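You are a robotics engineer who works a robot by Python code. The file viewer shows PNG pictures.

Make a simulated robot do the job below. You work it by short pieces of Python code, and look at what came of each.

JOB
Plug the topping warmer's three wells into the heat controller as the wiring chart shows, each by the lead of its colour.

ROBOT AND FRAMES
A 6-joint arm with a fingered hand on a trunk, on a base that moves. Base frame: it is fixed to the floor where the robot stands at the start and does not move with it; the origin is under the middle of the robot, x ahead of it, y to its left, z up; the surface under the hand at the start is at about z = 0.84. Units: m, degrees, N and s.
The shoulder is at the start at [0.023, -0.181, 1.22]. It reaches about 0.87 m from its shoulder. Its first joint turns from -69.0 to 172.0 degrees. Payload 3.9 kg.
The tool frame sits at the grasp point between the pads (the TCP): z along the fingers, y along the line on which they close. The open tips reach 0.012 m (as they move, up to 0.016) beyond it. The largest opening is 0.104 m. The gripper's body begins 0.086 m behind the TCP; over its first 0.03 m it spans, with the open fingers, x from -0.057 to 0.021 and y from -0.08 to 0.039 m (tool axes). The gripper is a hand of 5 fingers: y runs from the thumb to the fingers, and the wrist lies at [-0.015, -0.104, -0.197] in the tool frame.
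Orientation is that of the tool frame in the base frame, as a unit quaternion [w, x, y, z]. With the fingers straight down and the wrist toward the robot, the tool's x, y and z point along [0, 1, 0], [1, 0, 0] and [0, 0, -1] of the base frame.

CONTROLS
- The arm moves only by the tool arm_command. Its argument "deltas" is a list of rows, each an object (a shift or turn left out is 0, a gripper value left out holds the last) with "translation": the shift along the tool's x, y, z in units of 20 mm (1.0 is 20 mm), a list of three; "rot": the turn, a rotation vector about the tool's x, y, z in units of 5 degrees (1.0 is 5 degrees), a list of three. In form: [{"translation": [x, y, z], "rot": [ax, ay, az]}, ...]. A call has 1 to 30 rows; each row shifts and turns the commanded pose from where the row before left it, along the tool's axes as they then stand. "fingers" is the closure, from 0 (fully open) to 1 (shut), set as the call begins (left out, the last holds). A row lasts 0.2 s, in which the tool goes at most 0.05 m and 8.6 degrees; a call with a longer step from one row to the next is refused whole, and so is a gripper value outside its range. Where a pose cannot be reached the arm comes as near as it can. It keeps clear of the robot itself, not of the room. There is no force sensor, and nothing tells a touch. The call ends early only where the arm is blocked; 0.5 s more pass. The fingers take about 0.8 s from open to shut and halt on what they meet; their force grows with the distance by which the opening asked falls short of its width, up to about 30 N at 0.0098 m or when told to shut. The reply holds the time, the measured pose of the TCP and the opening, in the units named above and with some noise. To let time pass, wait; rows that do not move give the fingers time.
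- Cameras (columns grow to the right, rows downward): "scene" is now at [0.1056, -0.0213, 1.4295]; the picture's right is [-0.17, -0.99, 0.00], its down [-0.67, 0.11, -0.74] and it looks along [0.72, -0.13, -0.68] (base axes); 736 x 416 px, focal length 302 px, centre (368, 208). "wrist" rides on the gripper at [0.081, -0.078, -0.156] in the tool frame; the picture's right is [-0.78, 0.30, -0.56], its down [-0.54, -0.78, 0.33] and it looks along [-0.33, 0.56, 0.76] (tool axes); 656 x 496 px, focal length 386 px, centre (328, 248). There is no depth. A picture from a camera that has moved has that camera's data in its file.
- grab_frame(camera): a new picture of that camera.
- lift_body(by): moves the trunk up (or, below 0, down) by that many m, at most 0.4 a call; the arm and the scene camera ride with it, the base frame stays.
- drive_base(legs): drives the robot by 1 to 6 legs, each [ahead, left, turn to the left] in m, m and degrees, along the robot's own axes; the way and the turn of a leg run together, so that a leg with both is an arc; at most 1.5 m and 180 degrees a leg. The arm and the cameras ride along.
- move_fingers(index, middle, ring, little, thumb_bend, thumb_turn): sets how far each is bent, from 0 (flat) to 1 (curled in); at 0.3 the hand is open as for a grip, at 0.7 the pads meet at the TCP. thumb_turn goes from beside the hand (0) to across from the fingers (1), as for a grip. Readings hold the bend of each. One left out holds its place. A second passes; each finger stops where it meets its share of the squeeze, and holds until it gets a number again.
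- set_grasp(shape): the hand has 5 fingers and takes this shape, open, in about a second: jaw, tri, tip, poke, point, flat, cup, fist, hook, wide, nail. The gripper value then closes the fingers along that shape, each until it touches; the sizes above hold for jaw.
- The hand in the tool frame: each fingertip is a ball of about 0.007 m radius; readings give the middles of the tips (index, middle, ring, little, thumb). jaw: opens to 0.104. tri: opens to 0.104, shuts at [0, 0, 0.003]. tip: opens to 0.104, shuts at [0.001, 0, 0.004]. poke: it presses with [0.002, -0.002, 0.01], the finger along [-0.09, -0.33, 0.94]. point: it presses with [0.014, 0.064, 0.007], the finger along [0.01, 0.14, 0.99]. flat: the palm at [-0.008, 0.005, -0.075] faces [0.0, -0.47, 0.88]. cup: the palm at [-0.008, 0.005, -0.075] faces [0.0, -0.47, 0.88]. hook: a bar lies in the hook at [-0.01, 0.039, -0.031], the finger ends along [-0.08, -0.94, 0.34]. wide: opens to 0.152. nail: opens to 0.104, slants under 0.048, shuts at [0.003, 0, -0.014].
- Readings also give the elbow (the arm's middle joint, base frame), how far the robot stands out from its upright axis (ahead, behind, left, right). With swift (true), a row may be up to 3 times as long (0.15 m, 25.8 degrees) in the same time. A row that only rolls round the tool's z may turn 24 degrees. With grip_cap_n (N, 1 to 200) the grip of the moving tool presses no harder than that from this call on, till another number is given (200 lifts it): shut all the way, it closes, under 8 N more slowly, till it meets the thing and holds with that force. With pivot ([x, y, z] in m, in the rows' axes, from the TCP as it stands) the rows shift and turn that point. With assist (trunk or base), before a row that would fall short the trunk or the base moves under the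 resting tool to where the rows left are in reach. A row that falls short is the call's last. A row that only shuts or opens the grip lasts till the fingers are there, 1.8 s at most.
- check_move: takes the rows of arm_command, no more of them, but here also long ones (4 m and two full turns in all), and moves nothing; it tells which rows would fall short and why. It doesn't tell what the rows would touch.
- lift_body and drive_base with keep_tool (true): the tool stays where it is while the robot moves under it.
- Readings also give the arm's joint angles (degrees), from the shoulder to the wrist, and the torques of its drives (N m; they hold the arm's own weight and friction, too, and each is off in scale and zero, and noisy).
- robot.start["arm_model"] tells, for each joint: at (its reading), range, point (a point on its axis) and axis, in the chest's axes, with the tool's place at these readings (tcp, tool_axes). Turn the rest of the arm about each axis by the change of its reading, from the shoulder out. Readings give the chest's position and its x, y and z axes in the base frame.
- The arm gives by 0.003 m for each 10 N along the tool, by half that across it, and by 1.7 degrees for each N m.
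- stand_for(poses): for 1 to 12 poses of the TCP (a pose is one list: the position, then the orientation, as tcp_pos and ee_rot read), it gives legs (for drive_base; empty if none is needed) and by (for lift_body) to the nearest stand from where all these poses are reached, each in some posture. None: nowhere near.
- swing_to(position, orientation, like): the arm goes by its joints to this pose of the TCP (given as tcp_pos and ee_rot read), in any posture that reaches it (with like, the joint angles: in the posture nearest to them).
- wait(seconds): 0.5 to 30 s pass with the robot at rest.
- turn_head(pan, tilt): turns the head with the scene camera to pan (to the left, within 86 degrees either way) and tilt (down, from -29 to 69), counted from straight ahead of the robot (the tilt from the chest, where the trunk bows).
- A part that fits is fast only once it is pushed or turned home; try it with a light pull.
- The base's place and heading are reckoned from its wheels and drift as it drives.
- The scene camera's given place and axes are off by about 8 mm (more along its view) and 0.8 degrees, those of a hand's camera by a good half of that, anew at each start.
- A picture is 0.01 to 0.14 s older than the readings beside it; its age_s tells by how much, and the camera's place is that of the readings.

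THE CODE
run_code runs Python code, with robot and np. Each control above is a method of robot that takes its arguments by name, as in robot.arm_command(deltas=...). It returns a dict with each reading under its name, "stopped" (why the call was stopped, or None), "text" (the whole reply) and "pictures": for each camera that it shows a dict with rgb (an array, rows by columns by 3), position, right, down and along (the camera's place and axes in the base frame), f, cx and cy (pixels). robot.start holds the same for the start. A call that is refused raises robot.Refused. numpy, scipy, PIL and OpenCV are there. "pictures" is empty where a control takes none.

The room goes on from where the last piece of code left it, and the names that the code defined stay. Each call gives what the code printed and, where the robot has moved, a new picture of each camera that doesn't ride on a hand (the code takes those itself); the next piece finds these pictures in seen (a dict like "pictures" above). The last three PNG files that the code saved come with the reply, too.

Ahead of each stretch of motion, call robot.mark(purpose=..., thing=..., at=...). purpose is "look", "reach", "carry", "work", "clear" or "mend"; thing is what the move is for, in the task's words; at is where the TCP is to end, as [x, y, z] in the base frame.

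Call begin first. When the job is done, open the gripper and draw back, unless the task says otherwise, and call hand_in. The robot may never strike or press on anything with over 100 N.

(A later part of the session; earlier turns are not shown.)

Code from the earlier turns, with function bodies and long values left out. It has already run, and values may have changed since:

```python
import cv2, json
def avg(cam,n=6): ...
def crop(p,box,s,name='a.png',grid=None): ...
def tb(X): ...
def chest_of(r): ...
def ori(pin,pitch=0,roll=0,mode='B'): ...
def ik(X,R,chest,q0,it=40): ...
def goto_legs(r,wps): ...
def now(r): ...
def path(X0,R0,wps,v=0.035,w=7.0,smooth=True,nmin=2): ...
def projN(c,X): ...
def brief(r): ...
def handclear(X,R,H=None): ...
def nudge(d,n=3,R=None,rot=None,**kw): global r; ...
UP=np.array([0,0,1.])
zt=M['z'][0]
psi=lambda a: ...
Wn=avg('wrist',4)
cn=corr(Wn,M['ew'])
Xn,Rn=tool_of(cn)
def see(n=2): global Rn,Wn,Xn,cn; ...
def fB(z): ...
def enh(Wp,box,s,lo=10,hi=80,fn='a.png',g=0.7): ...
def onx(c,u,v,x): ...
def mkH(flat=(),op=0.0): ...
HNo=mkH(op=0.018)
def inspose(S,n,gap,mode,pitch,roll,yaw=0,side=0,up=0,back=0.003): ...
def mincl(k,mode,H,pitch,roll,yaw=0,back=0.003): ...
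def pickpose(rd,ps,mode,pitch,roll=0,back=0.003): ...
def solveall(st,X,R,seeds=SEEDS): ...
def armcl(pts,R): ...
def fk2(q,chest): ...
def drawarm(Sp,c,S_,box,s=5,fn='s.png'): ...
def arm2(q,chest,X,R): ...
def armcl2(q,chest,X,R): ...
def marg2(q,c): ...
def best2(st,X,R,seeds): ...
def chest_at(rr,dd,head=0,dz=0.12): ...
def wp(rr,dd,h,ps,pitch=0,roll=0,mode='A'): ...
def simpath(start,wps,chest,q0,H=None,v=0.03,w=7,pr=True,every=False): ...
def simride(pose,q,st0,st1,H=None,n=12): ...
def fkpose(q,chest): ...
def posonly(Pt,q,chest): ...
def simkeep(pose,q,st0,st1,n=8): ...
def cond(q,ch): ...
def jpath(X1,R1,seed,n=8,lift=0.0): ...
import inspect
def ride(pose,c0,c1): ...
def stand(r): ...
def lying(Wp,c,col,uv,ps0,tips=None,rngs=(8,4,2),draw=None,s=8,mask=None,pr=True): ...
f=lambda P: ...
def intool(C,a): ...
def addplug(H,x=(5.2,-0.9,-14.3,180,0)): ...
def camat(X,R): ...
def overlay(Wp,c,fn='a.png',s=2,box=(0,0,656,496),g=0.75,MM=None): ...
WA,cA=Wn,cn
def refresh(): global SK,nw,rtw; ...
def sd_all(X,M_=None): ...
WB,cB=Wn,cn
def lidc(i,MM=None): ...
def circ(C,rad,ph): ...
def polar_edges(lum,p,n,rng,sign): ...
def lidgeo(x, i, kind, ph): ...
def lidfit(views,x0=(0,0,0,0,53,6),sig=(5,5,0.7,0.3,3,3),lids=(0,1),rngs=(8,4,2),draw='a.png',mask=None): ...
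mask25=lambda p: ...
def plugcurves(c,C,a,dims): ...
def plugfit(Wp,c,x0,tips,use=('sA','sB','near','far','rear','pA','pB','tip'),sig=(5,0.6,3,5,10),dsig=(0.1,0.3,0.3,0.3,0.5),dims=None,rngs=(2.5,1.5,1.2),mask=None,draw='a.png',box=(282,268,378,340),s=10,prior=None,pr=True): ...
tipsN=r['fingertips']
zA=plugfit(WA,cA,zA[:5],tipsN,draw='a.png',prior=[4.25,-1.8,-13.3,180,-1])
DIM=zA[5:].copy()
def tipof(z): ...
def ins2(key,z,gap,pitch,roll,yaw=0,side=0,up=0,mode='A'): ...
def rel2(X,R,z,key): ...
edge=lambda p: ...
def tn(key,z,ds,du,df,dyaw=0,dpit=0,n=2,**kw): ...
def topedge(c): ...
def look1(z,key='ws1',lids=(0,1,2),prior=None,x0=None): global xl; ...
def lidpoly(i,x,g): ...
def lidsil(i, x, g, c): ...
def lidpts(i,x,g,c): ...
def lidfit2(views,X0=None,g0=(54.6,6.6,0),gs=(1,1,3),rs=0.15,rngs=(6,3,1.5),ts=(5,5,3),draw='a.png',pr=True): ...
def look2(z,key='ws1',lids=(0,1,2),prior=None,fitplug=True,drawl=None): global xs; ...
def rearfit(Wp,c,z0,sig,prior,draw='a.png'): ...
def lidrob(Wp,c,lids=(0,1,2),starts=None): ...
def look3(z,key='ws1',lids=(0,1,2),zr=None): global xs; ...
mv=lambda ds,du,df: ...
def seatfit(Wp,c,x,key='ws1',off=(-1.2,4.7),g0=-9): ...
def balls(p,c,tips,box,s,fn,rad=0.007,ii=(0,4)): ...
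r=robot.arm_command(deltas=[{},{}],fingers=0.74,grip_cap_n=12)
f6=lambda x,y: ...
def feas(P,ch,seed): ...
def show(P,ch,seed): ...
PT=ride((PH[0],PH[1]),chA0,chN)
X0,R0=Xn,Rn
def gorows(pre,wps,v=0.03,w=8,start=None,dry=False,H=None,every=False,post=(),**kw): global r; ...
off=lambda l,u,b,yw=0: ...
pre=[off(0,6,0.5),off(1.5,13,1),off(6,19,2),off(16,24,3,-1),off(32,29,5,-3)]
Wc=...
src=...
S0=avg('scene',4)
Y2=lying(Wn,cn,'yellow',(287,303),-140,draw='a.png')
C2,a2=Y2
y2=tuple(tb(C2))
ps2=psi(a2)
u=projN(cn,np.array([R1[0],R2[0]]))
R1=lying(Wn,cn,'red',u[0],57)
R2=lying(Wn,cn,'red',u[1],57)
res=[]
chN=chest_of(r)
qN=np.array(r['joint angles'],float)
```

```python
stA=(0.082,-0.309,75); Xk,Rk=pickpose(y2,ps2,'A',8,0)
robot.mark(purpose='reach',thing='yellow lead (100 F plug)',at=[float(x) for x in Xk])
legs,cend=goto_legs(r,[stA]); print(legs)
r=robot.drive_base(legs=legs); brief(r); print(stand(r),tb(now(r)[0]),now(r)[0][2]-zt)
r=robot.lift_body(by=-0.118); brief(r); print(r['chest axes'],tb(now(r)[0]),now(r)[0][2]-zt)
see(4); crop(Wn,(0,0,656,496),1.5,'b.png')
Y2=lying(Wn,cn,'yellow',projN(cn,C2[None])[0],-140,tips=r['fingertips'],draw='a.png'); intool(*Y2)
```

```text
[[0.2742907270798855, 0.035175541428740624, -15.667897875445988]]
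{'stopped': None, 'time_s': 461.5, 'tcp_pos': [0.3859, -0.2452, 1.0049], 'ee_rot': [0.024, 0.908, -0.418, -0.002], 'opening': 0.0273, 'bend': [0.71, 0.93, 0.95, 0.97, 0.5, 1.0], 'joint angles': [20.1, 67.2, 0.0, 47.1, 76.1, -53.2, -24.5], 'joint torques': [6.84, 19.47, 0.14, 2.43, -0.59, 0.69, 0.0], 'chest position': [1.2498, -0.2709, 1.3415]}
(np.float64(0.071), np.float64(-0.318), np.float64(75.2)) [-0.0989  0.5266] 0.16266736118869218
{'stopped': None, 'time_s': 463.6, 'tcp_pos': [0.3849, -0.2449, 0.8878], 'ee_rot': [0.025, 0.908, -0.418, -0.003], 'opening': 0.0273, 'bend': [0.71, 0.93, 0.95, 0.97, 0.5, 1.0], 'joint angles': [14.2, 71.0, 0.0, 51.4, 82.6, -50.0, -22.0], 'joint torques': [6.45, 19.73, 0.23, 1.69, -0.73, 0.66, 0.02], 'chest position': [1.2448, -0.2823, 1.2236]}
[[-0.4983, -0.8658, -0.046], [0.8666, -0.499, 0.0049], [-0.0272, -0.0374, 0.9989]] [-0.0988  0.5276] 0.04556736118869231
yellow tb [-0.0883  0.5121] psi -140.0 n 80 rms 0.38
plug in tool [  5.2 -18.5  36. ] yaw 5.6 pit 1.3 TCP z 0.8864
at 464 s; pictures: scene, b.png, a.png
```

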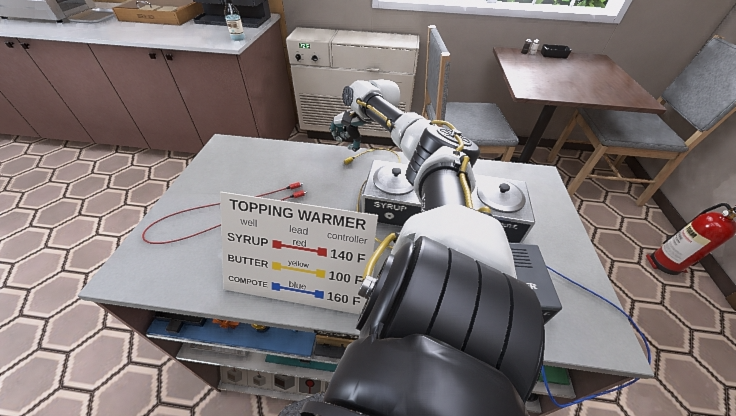

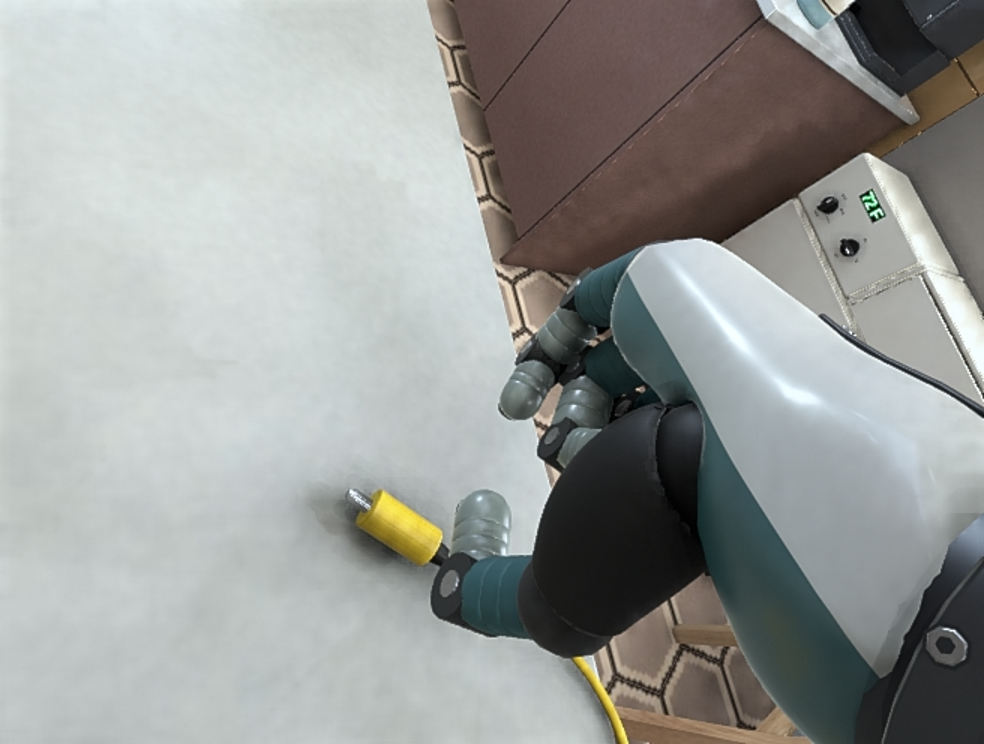

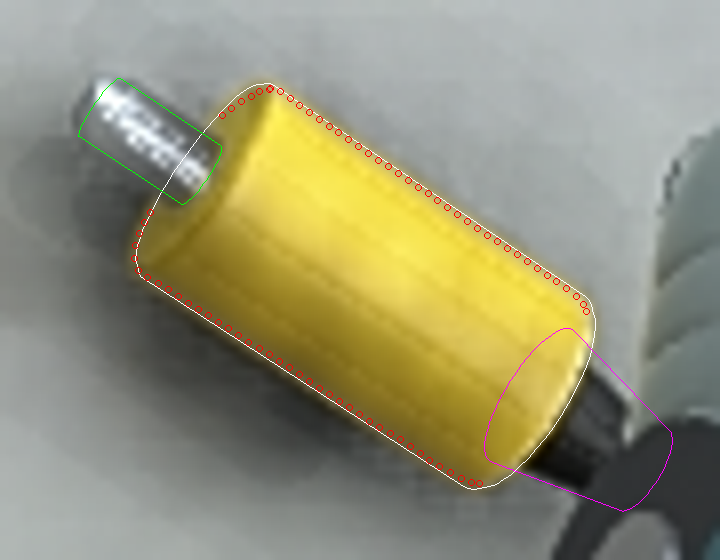

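```python
C2,a2=Y2; WY0,cY0=Wn,cn
Rp=ori(a2,8,0,'A'); Xp=C2-a2*0.0025-Rp@np.array([0.0025,-0.0006,-0.0143]); Xp[2]=0.8352+0.0035
gorows([],[(Xp+UP*0.022,Rp),(Xp,Rp)],v=0.015,w=4,start=(Xn,Rn),H=HNo,fingers=0.74)
see(4); crop(Wn,(230,170,430,400),4,'b.png'); print(r['fingertips'])
Y2=lying(Wn,cn,'yellow',projN(cn,C2[None])[0],-140,tips=r['fingertips'],draw='a.png'); intool(*Y2)
```

```text
n 6 err 0.1 arm (0.041, 'chart', 'elbow', 6) hand (1, 'thumb', 'table', 6) 
 qmin [ 16.  63.   0.  34.  78. -55. -30.] qmax [ 29.  70.   0.  48.  84. -51. -22.] dq 5.0
{'stopped': None, 'time_s': 465.3, 'tcp_pos': [0.3996, -0.2356, 0.8371], 'ee_rot': [0.033, 0.885, -0.461, 0.062], 'opening': 0.0273, 'bend': [0.71, 0.93, 0.95, 0.97, 0.5, 1.0], 'joint angles': [21.6, 65.4, 0.0, 40.0, 82.1, -52.7, -25.3], 'joint torques': [6.16, 18.72, 0.23, 2.52, -0.53, 0.64, 0.04], 'chest position': [1.2447, -0.2823, 1.2237]}
!! ["joints allow a turn about the tool's z of: [80.0, 0.0]"]
 err mm [-0.8  1.1 -1.6] deg [-0.08  0.03  0.02]
[[0.0026, 0.0202, -0.0131], [-0.0091, -0.004, -0.0471], [-0.0257, -0.0071, -0.0559], [-0.0371, -0.0087, -0.0617], [0.0023, -0.0221, -0.0149]]
yellow tb [-0.0871  0.5119] psi -139.3 n 87 rms 0.25
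plug in tool [  4.    0.9 -12.2] yaw 0.7 pit 8.2 TCP z 0.8370
at 465 s; pictures: scene, b.png, a.png
```

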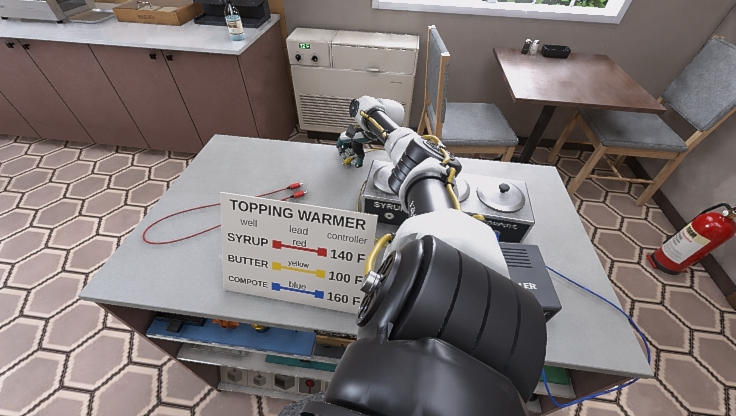

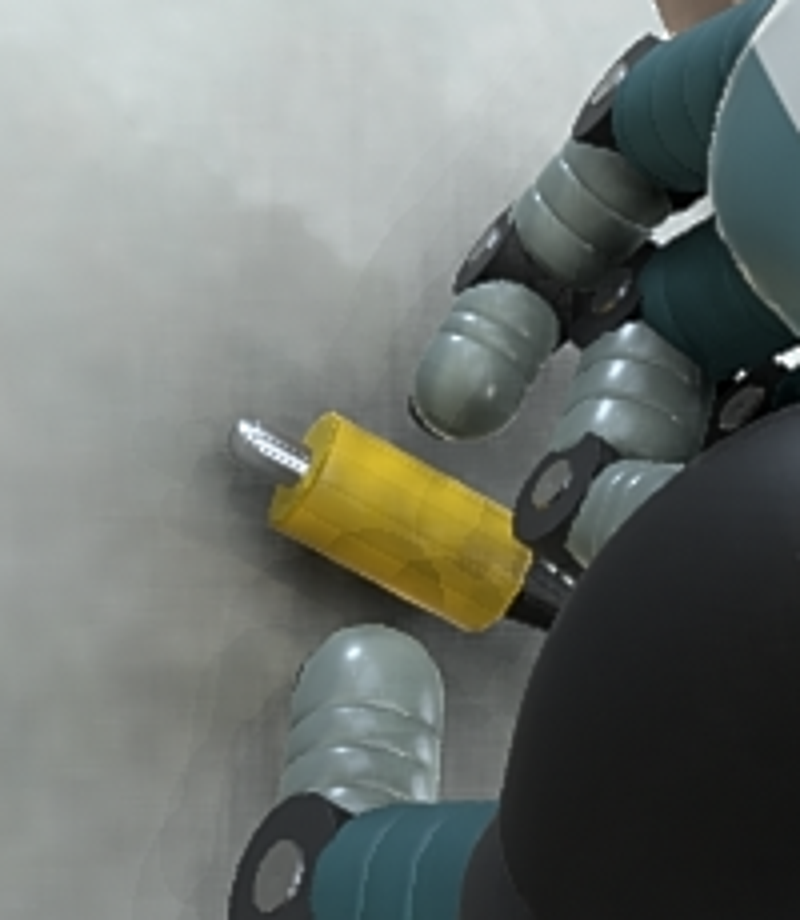

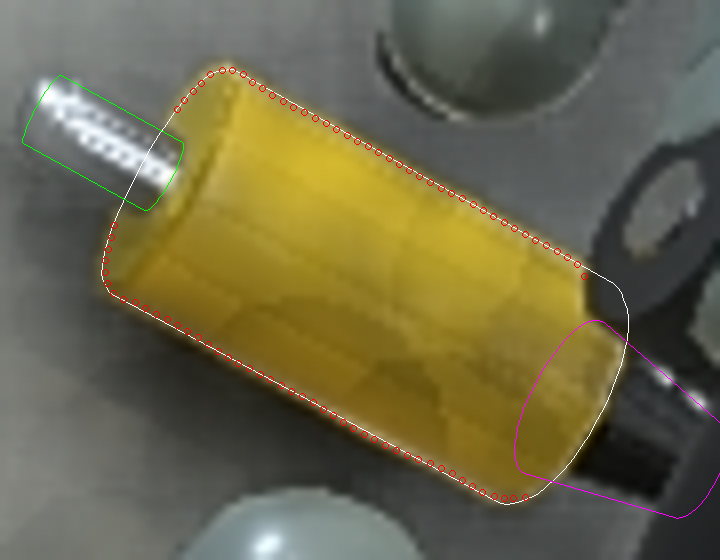

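```python
WY1,cY1=Wn,cn; tY1=r['fingertips']
ex=a2; ey=Rn[:,1]
nudge(-UP*0.0028-ex*0.0014+ey*0.0015,n=2)
see(4); WY2,cY2=Wn,cn; tY2=r['fingertips']
Y2=lying(Wn,cn,'yellow',projN(cn,C2[None])[0],-140,tips=r['fingertips']); intool(*Y2)
crop(Wn,(230,170,430,400),4,'b.png')
```

```text
466.2 None 0.0273 [6.2, 18.71, 0.29, 2.98, -0.49, 0.67, 0.04] [0.0026, 0.0202, -0.0131] [0.0023, -0.0221, -0.0149] []
yellow tb [-0.0864  0.5127] psi -139.2 n 90 rms 0.22
plug in tool [  6.   -0.5 -14.6] yaw 0.8 pit 8.2 TCP z 0.8343
at 466 s; pictures: scene, b.png
```

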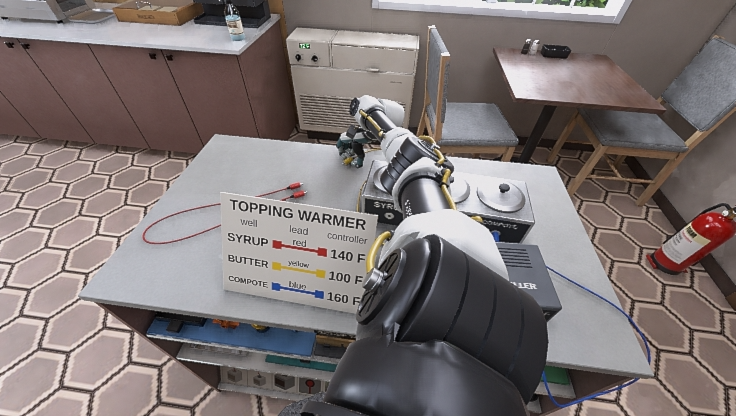

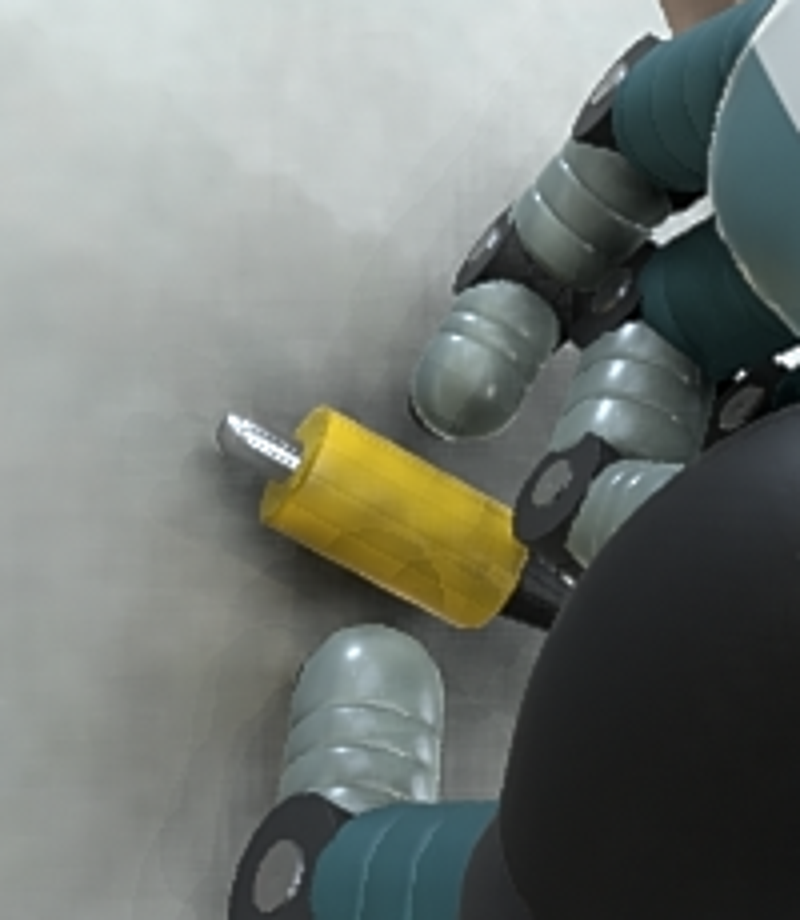

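```python
def shift(Wa,Wb,box):
    a=Wa['rgb'][box[1]:box[3],box[0]:box[2]].mean(-1).astype(np.float32); b=Wb['rgb'][box[1]:box[3],box[0]:box[2]].mean(-1).astype(np.float32)
    w=np.eye(2,3,dtype=np.float32)
    try: cc,w=cv2.findTransformECC(a,b,w,cv2.MOTION_TRANSLATION,(3,60,1e-5),None,3); return w[:,2].round(2),round(cc,3)
    except Exception as e: return 'fail'
BI=(338,236,368,268); BT=(292,368,335,398)
print(shift(WY1,WY2,BI),shift(WY1,WY2,BT))
nudge(-UP*0.002,n=2)
see(4); WY3,cY3=Wn,cn; tY3=r['fingertips']
print(shift(WY2,WY3,BI),shift(WY2,WY3,BT))
Y2=lying(Wn,cn,'yellow',projN(cn,C2[None])[0],-140,tips=r['fingertips']); intool(*Y2)
crop(Wn,(230,170,430,400),4,'b.png')
```

```text
(array([-0.12, -0.02], dtype=float32), 0.989) (array([-0.14,  0.02], dtype=float32), 0.978)
466.9 None 0.0273 [6.22, 18.16, 0.21, 2.89, -0.4, 0.59, 0.04] [0.0026, 0.0202, -0.0131] [0.0023, -0.0221, -0.0149] []
(array([0.05, 0.01], dtype=float32), 0.997) (array([ 0.  , -0.04], dtype=float32), 0.998)
yellow tb [-0.087   0.5127] psi -139.2 n 90 rms 0.24
plug in tool [  6.7  -1.3 -16.1] yaw 0.9 pit 8.2 TCP z 0.8328
at 467 s; pictures: scene, b.png
```

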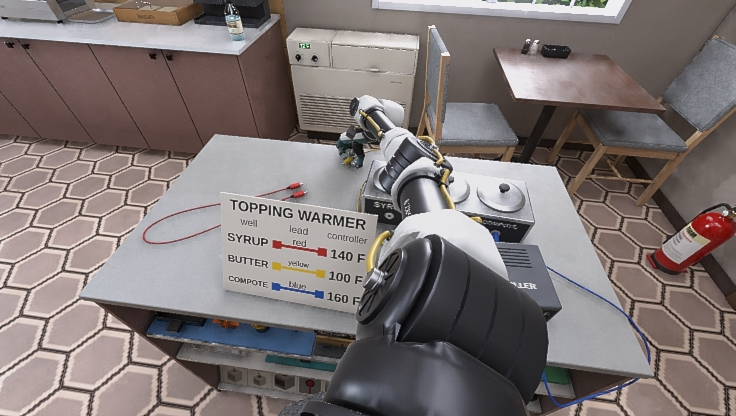

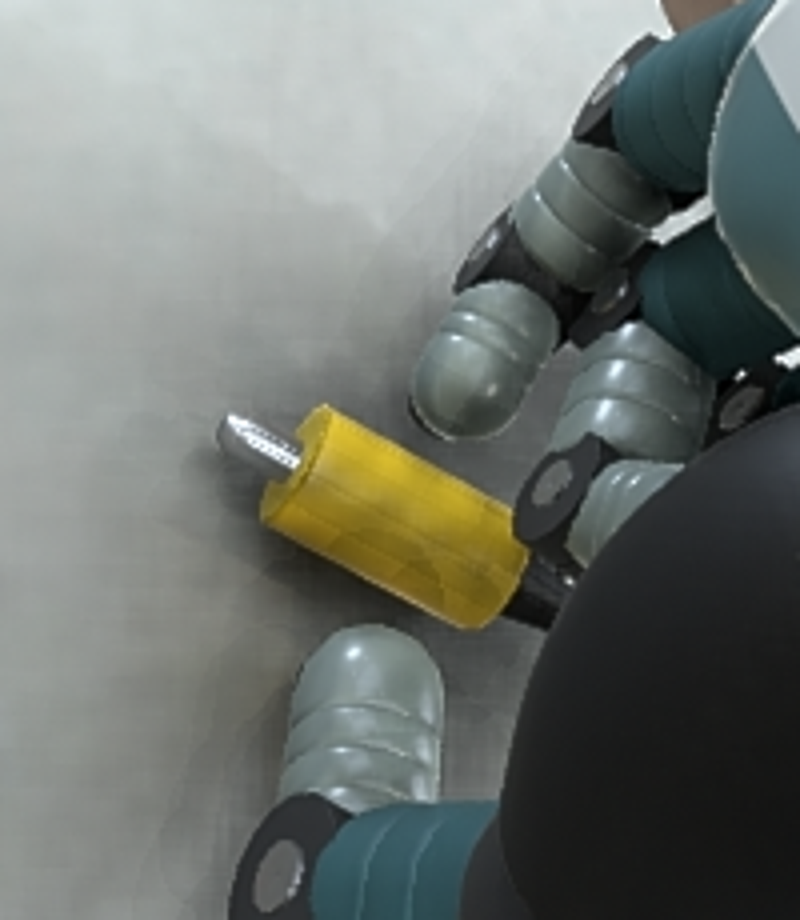

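```python
BP=(286,268,356,330)
print('plug',shift(WY1,WY2,BP),shift(WY2,WY3,BP))
nudge(-UP*0.002,n=2)
see(4); WY4,cY4=Wn,cn; tY4=r['fingertips']
print(shift(WY3,WY4,BI),shift(WY3,WY4,BT),'plug',shift(WY3,WY4,BP))
Y2=lying(Wn,cn,'yellow',projN(cn,C2[None])[0],-140,tips=r['fingertips']); intool(*Y2)
crop(Wn,(230,170,430,400),4,'b.png')
```

```text
plug (array([-1.64, -0.87], dtype=float32), 0.967) (array([0.05, 0.01], dtype=float32), 0.993)
467.6 None 0.0273 [5.88, 16.47, 0.2, 2.24, -0.62, 0.27, -0.03] [0.0023, 0.0205, -0.0137] [0.0023, -0.0221, -0.0149] []
(array([-0.01, -0.13], dtype=float32), 0.979) (array([0.46, 0.36], dtype=float32), 0.91) plug (array([ 1.1 , -0.32], dtype=float32), 0.969)
yellow tb [-0.0884  0.5131] psi -139.1 n 90 rms 0.24
plug in tool [  6.8  -1.3 -17. ] yaw 0.9 pit 8.2 TCP z 0.8318
at 468 s; pictures: scene, b.png
```

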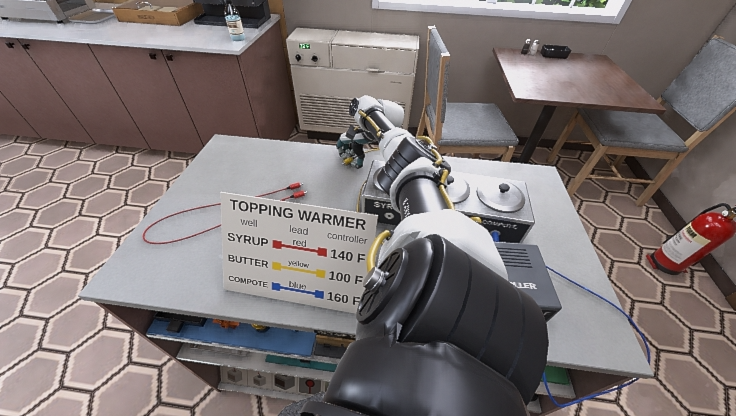

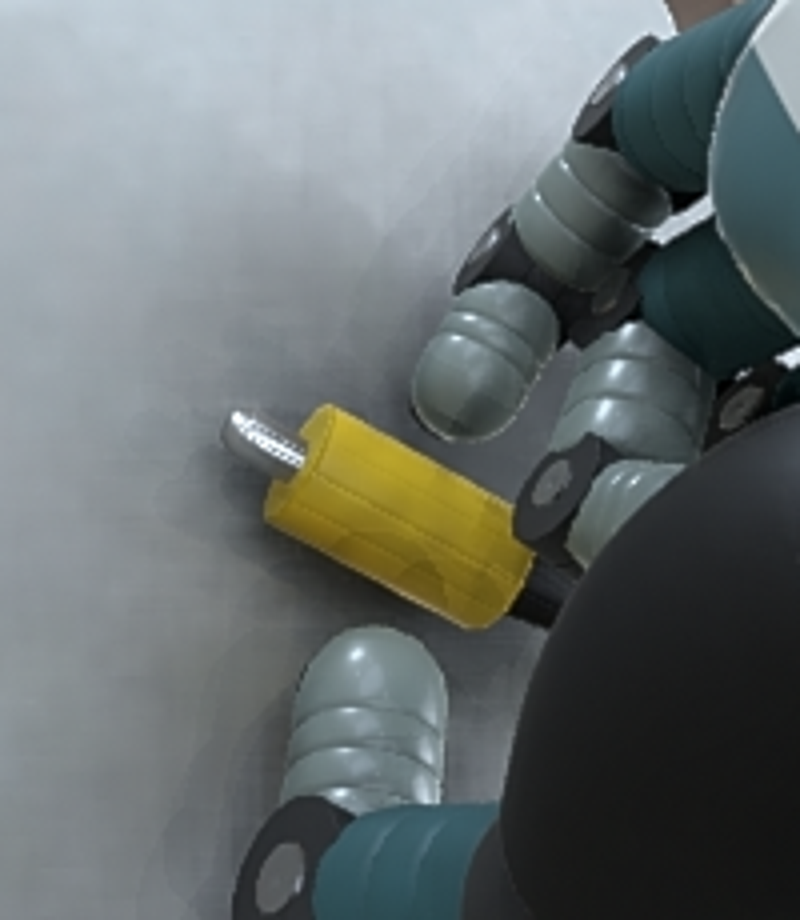

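```python
r=robot.arm_command(deltas=[{}],fingers=1.0,grip_cap_n=12); brief(r); print(r['fingertips'])
see(4); WY5,cY5=Wn,cn; tY5=r['fingertips']; crop(Wn,(230,170,430,400),4,'b.png')
# dims from the lying plug, its height anchored at the touch (tips' centres 7.3 mm over the counter)
for nm,Wp,c,tp in (('Y1',WY1,cY1,tY1),('Y3',WY3,cY3,tY3),('Y4',WY4,cY4,tY4),('Y5',WY5,cY5,tY5)):
    print(nm,end=' ')
    z_=plugfit(Wp,c,[5.5,-0.5,-14,179,8],tp,dims=DIM,dsig=[0.005]*5,sig=(9,9,9,5,10),rngs=(4,2.5,1.5,1.2),draw='a.png',mask=lambda p:(p[:,0]>354)&(p[:,1]<311),box=(278,262,378,340))
```

```text
{'stopped': None, 'time_s': 468.3, 'tcp_pos': [0.398, -0.2354, 0.8313], 'ee_rot': [0.033, 0.885, -0.461, 0.061], 'opening': 0.0145, 'bend': [0.74, 0.93, 0.95, 0.97, 0.5, 1.0], 'joint angles': [28.4, 63.4, 0.0, 33.7, 78.8, -54.2, -29.9], 'joint torques': [6.01, 16.32, 0.22, 2.32, -0.4, 0.38, 0.0], 'chest position': [1.2451, -0.2824, 1.2237]}
!! ["joints allow a turn about the tool's z of: [0.0, 0.0]"]
[[0.0038, 0.0117, -0.0141], [-0.0091, -0.004, -0.0471], [-0.0257, -0.0071, -0.0559], [-0.0371, -0.0087, -0.0617], [0.0033, -0.0172, -0.0152]]
Y1 x [  5.32  -0.87 -15.04 175.13  16.46] dims [ 7.28 14.    0.73  2.64  9.75] sd [0.16 0.19 0.34 0.35 0.53] rms 0.39 tip [28.   1.1 -8.3]
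Y3 x [  6.26  -1.11 -15.48 181.76   2.81] dims [ 7.29 14.    0.73  2.64  9.75] sd [0.19 0.2  0.36 0.26 0.41] rms 0.35 tip [ 30.   -1.8 -14.3]
Y4 x [  6.57  -1.59 -17.16 178.18   9.88] dims [ 7.29 14.    0.73  2.64  9.75] sd [0.16 0.18 0.33 0.31 0.51] rms 0.43 tip [ 29.9  -0.8 -13.1]
Y5 x [  6.52  -1.46 -16.35 180.57   6.35] dims [ 7.29 14.    0.73  2.64  9.75] sd [0.16 0.18 0.31 0.25 0.42] rms 0.27 tip [ 30.1  -1.7 -13.7]
at 468 s; pictures: scene, b.png, a.png
```

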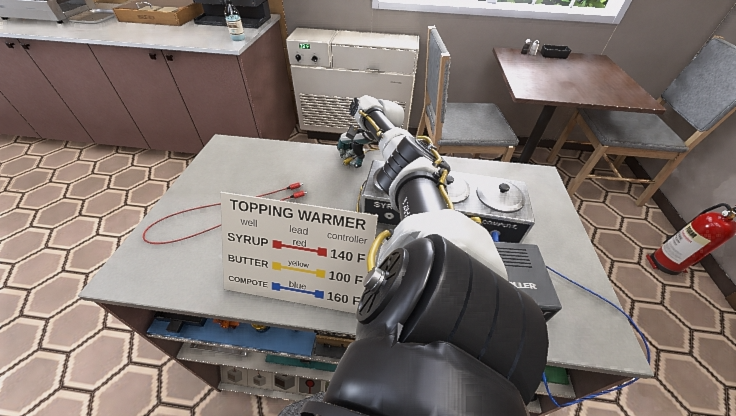

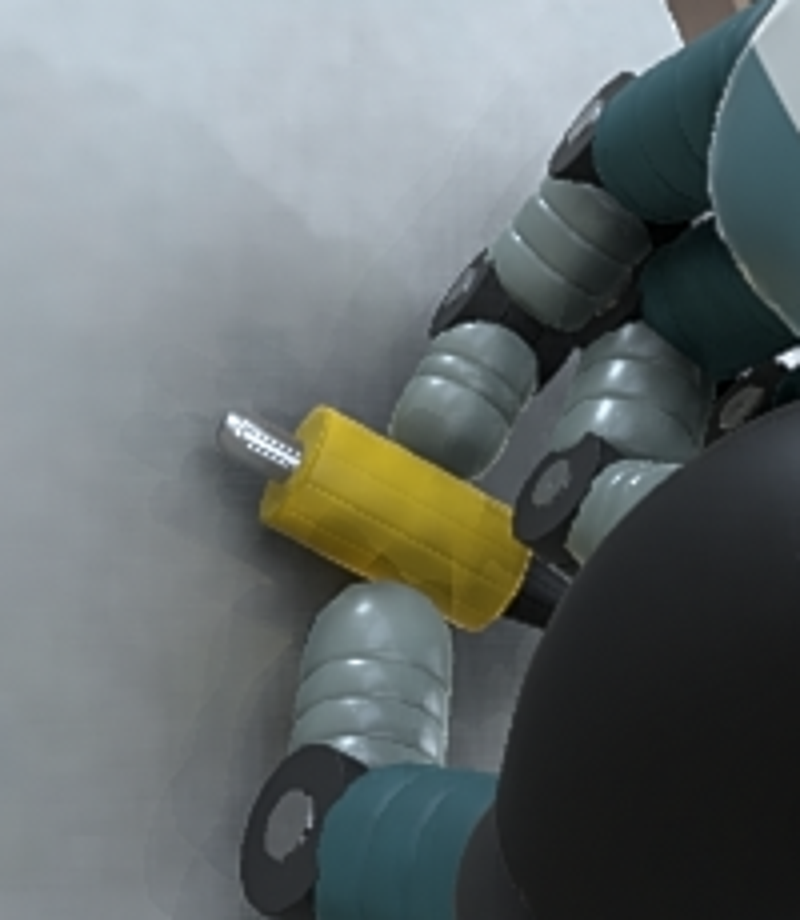

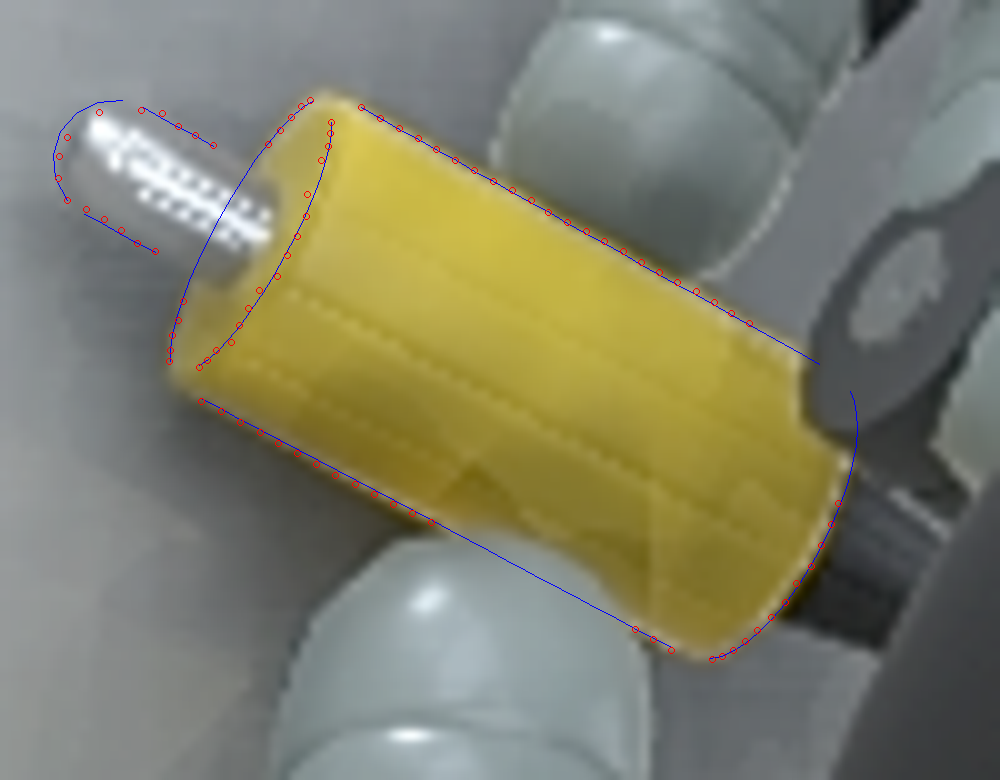

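```python
nudge(UP*0.002,n=3)
see(4); WY6,cY6=Wn,cn; tY6=r['fingertips']; print(r['bend'],r['fingertips']); crop(Wn,(230,170,430,400),4,'b.png'); print('plug',shift(WY5,WY6,(286,268,320,310)))
```

```text
469.5 None 0.008 [6.78, 18.91, 0.23, 2.64, -0.38, 0.56, -0.01] [0.0037, 0.0098, -0.0129] [0.0026, -0.014, -0.0147] []
[0.74, 0.99, 1.0, 1.0, 0.5, 1.0] [[0.0037, 0.0098, -0.0129], [-0.0088, -0.0033, -0.0566], [-0.0252, -0.0056, -0.0638], [-0.0363, -0.0073, -0.069], [0.0026, -0.014, -0.0147]]
plug (array([-1.64,  3.35], dtype=float32), 0.96)
at 470 s; pictures: scene, b.png
```

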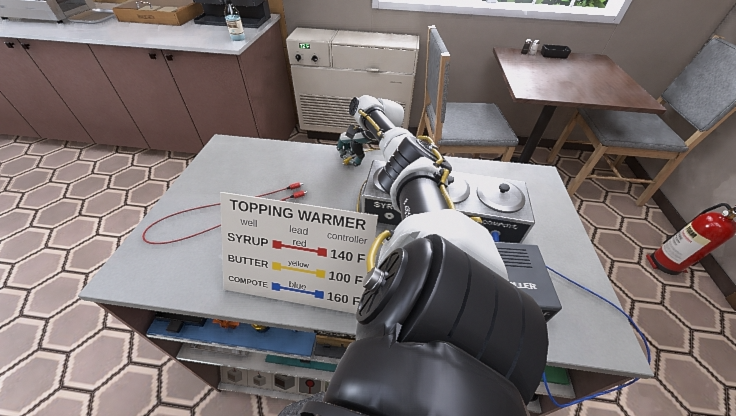

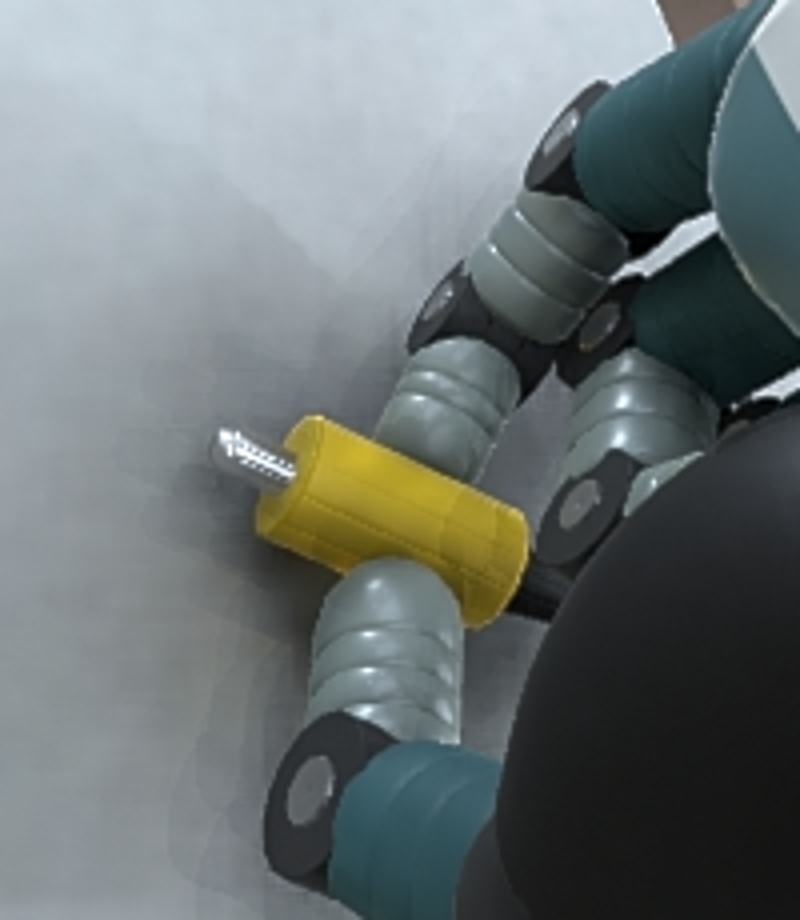

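```python
mkf=lambda p:(p[:,0]>354)&(p[:,1]<311)
D_=[]
for nm,Wp,c,tp,mk in (('Y3',WY3,cY3,tY3,mkf),('Y4',WY4,cY4,tY4,mkf),('Y5',WY5,cY5,tY5,mkf),('Y6',WY6,cY6,tY6,None)):
    print(nm,end=' ')
    z_=plugfit(Wp,c,[5.5,-0.5,-14.0 if nm=='Y3' else -14.7,180,8.2],tp,dims=DIM,dsig=[0.5,0.5,0.3,0.3,0.8],sig=(9,9,0.02,5,0.02),rngs=(4,2.5,1.5,1.2),draw='a.png',mask=mk,box=(278,262,378,340)); D_.append(z_)
DIM2=np.mean([d[5:] for d in D_],0); print(DIM2); zY=D_[-1]
for nm,Wp,c,use in (('WA',WA,cA,('sA','sB','near','far','rear','pA','pB','tip')),('WB',WB,cB,('sA','sB','near','rear'))):
    print(nm,end=' '); plugfit(Wp,c,zA[:5],tipsN,use=use,dims=DIM2,dsig=[0.005]*5,sig=(9,9,9,5,10),rngs=(2.5,1.5,1.2),draw=None)
```

```text
Y3 x [  5.67  -0.28 -14.   179.92   8.2 ] dims [ 7.52 13.58 -0.4   1.97  9.61] sd [0.07 0.03 0.02 0.16 0.02] rms 0.31 tip [ 28.6  -0.2 -10.7]
Y4 x [  5.32  -0.2  -14.7  179.95   8.2 ] dims [ 7.56 13.96  0.61  2.    9.5 ] sd [0.06 0.03 0.02 0.16 0.02] rms 0.23 tip [ 28.5  -0.2 -11.4]
Y5 x [  5.75  -0.56 -14.7  180.19   8.2 ] dims [ 7.48 14.03  0.54  1.8   9.32] sd [0.06 0.04 0.02 0.18 0.02] rms 0.23 tip [ 28.9  -0.6 -11.4]
Y6 x [  6.26  -1.28 -14.7  182.83   8.2 ] dims [ 7.47 13.54 -0.41  1.19  8.71] sd [0.07 0.05 0.02 0.22 0.02] rms 0.40 tip [ 28.3  -2.4 -11.5]
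[ 7.5062 13.7759  0.0856  1.7412  9.2835]
WA x [  3.38  -0.59 -11.13 180.09   1.44] dims [ 7.51 13.78  0.09  1.74  9.28] sd [0.21 0.23 0.38 0.26 0.38] rms 0.45 tip [ 26.4  -0.6 -10.5]
WB x [  4.18  -1.45 -12.16 176.66   2.78] dims [ 7.51 13.78  0.09  1.74  9.28] sd [0.42 0.37 0.66 0.39 0.71] rms 0.24 tip [ 27.2  -0.1 -11. ]
at 470 s; pictures: a.png
```

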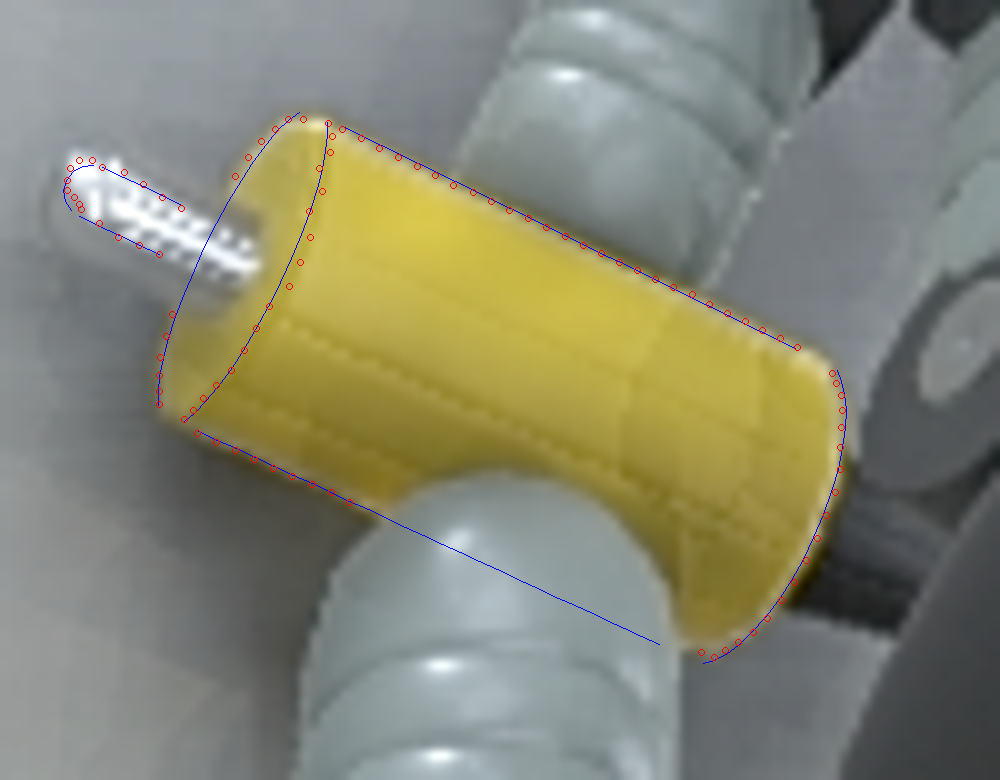

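```python
DIM=np.array([7.5,14.0,0.6,2.7,10.0])
robot.mark(purpose='carry',thing='yellow lead (100 F plug)',at=[float(x) for x in Xn+UP*0.118])
r=robot.lift_body(by=0.118); brief(r); print(r['fingertips'],r['trunk travel left (down, up)'])
see(4); WY7,cY7=Wn,cn; crop(Wn,(0,0,656,496),1.5,'b.png')
zY=plugfit(Wn,cn,[6,-1,-14,183,4],r['fingertips'],dims=DIM,dsig=[0.005]*5,sig=(9,9,9,5,10),rngs=(4,2.5,1.5,1.2),draw='a.png',box=(278,262,378,340))
```

```text
{'stopped': None, 'time_s': 470.7, 'tcp_pos': [0.3968, -0.2347, 0.8771], 'ee_rot': [0.031, 0.885, -0.46, 0.063], 'opening': 0.008, 'bend': [0.74, 1.0, 1.0, 1.0, 0.5, 1.0], 'joint angles': [38.7, 60.8, 0.0, 23.7, 71.6, -55.8, -35.9], 'joint torques': [7.23, 16.12, 0.3, 3.52, -0.4, 0.4, 0.05], 'chest position': [1.2471, -0.277, 1.2679]}
!! ['out of reach, approached as far as the arm can: row 1']
[[0.0037, 0.0098, -0.0129], [-0.009, -0.0018, -0.059], [-0.0251, -0.0039, -0.0644], [-0.0385, -0.0044, -0.0696], [0.0026, -0.014, -0.0147]] [-0.372, 0.086]
x [  4.79   0.2  -12.23 185.19   4.4 ] dims [ 7.5 14.   0.6  2.7 10. ] sd [0.18 0.2  0.34 0.23 0.39] rms 0.27 tip [ 28.6  -2.  -10.4]
at 471 s; pictures: scene, b.png, a.png
```

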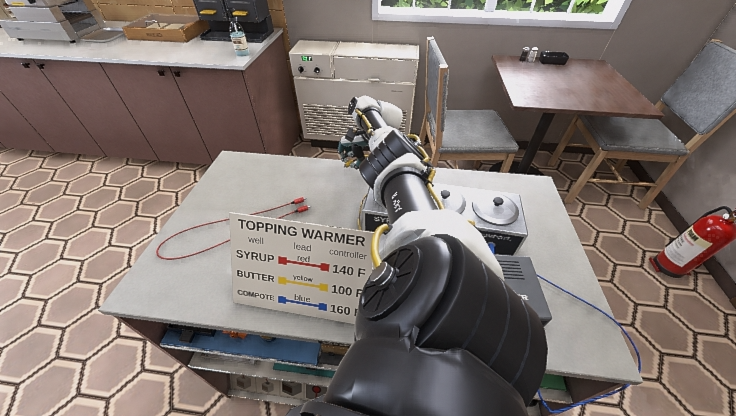

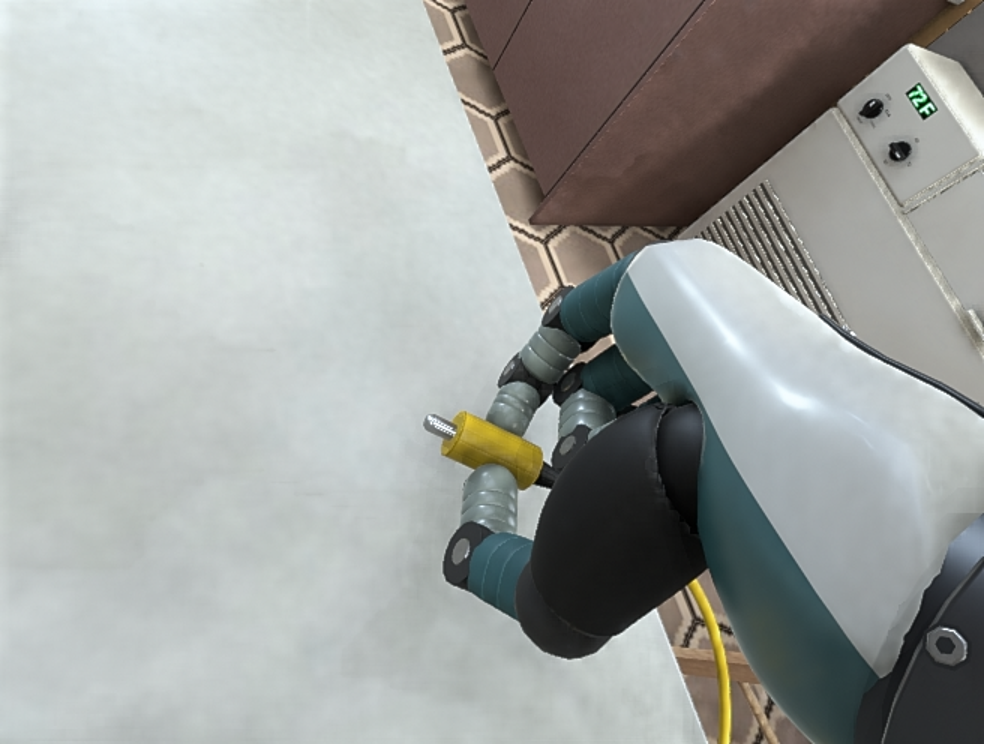

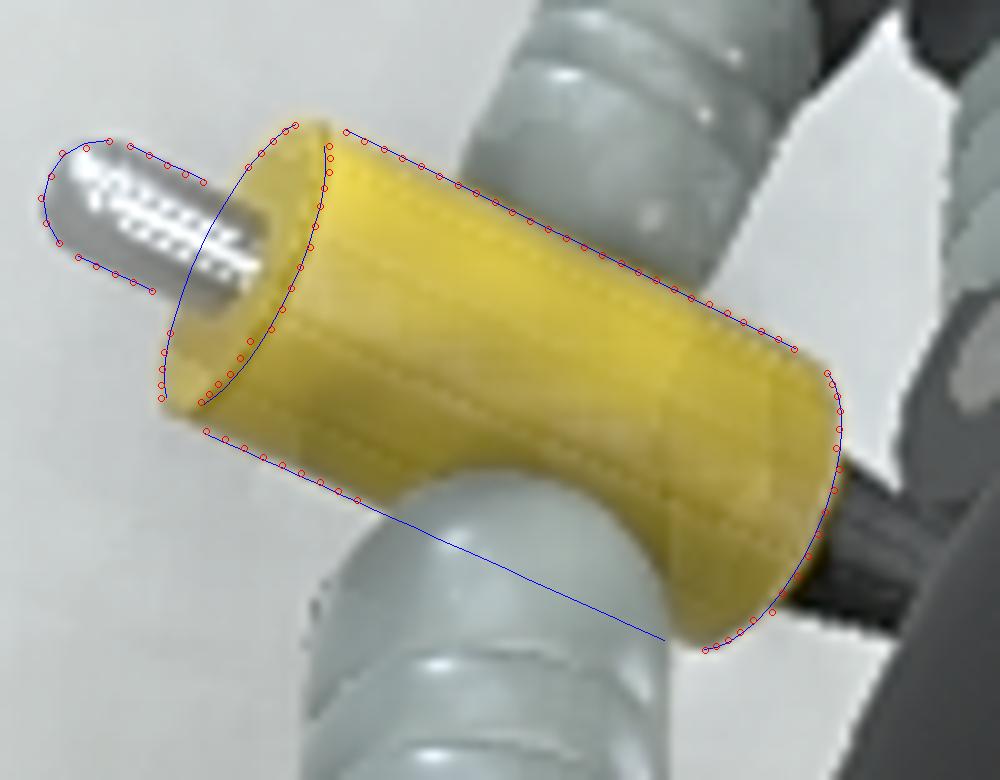

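```python
chN=chest_of(r); stN=stand(r); qN=np.array(r['joint angles'],float); res=[]
for stB in ((0.30,-0.31,88),(0.34,-0.31,91),(0.38,-0.31,94)):
 for rr in (-0.11,-0.13,-0.15,-0.17):
  for dd in (0.33,0.36,0.39,0.42):
   for ps in (-125,-140,-155):
    for roll in (0,-10):
     P=wp(rr,dd,0.055,ps,4,roll)
     a=feas(P,chN,[0,65,0,70,60,-45,10]); b=a and feas(P,chest_at(*stN),a[1]); c=b and feas(P,chest_at(*stB),[30,42,0,45,35,-55,10])
     if c: res.append((min(a[0],b[0],c[0]),stB,(rr,dd,ps,roll),a[1],b[1],c[1],min(a[2],b[2],c[2])))
for sb in (0.30,0.34,0.38):
    for t in sorted([t for t in res if t[1][0]==sb],key=lambda t:-t[0])[:4]: print(np.round(t[0],1),*t[1:])
```

```text
1.1 (0.3, -0.31, 88) (-0.17, 0.33, -125, -10) [-13  69   0  98  47 -59  57] [ -3  51   0  85  36 -60  43] [ 37  37   0  39  19 -57  30] (0.034, 'chart', 'fore')
0.8 (0.3, -0.31, 88) (-0.17, 0.36, -125, 0) [-20  72   0  96  36 -46  66] [ -7  51   0  82  29 -47  47] [ 32  38   0  41  15 -46  34] (0.02, 'chart', 'fore')
0.7 (0.3, -0.31, 88) (-0.17, 0.33, -140, -10) [-15  73   0  96  58 -51  39] [ -3  53   0  83  47 -56  24] [ 40  38   0  35  29 -55   9] (0.047, 'chart', 'fore')
0.4 (0.3, -0.31, 88) (-0.15, 0.36, -125, -10) [-19  76   0  94  54 -50  56] [ -4  54   0  80  42 -56  39] [ 40  39   0  31  22 -54  25] (0.048, 'chart', 'fore')
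-0.1 (0.34, -0.31, 91) (-0.17, 0.33, -125, 0) [-33  81   0 102  30 -40  85] [-11  51   0  89  25 -49  53] [ 33  36   0  39  11 -47  39] (0.016, 'chart', 'bracket')
at 471 s; pictures: none, as the robot has not moved
```

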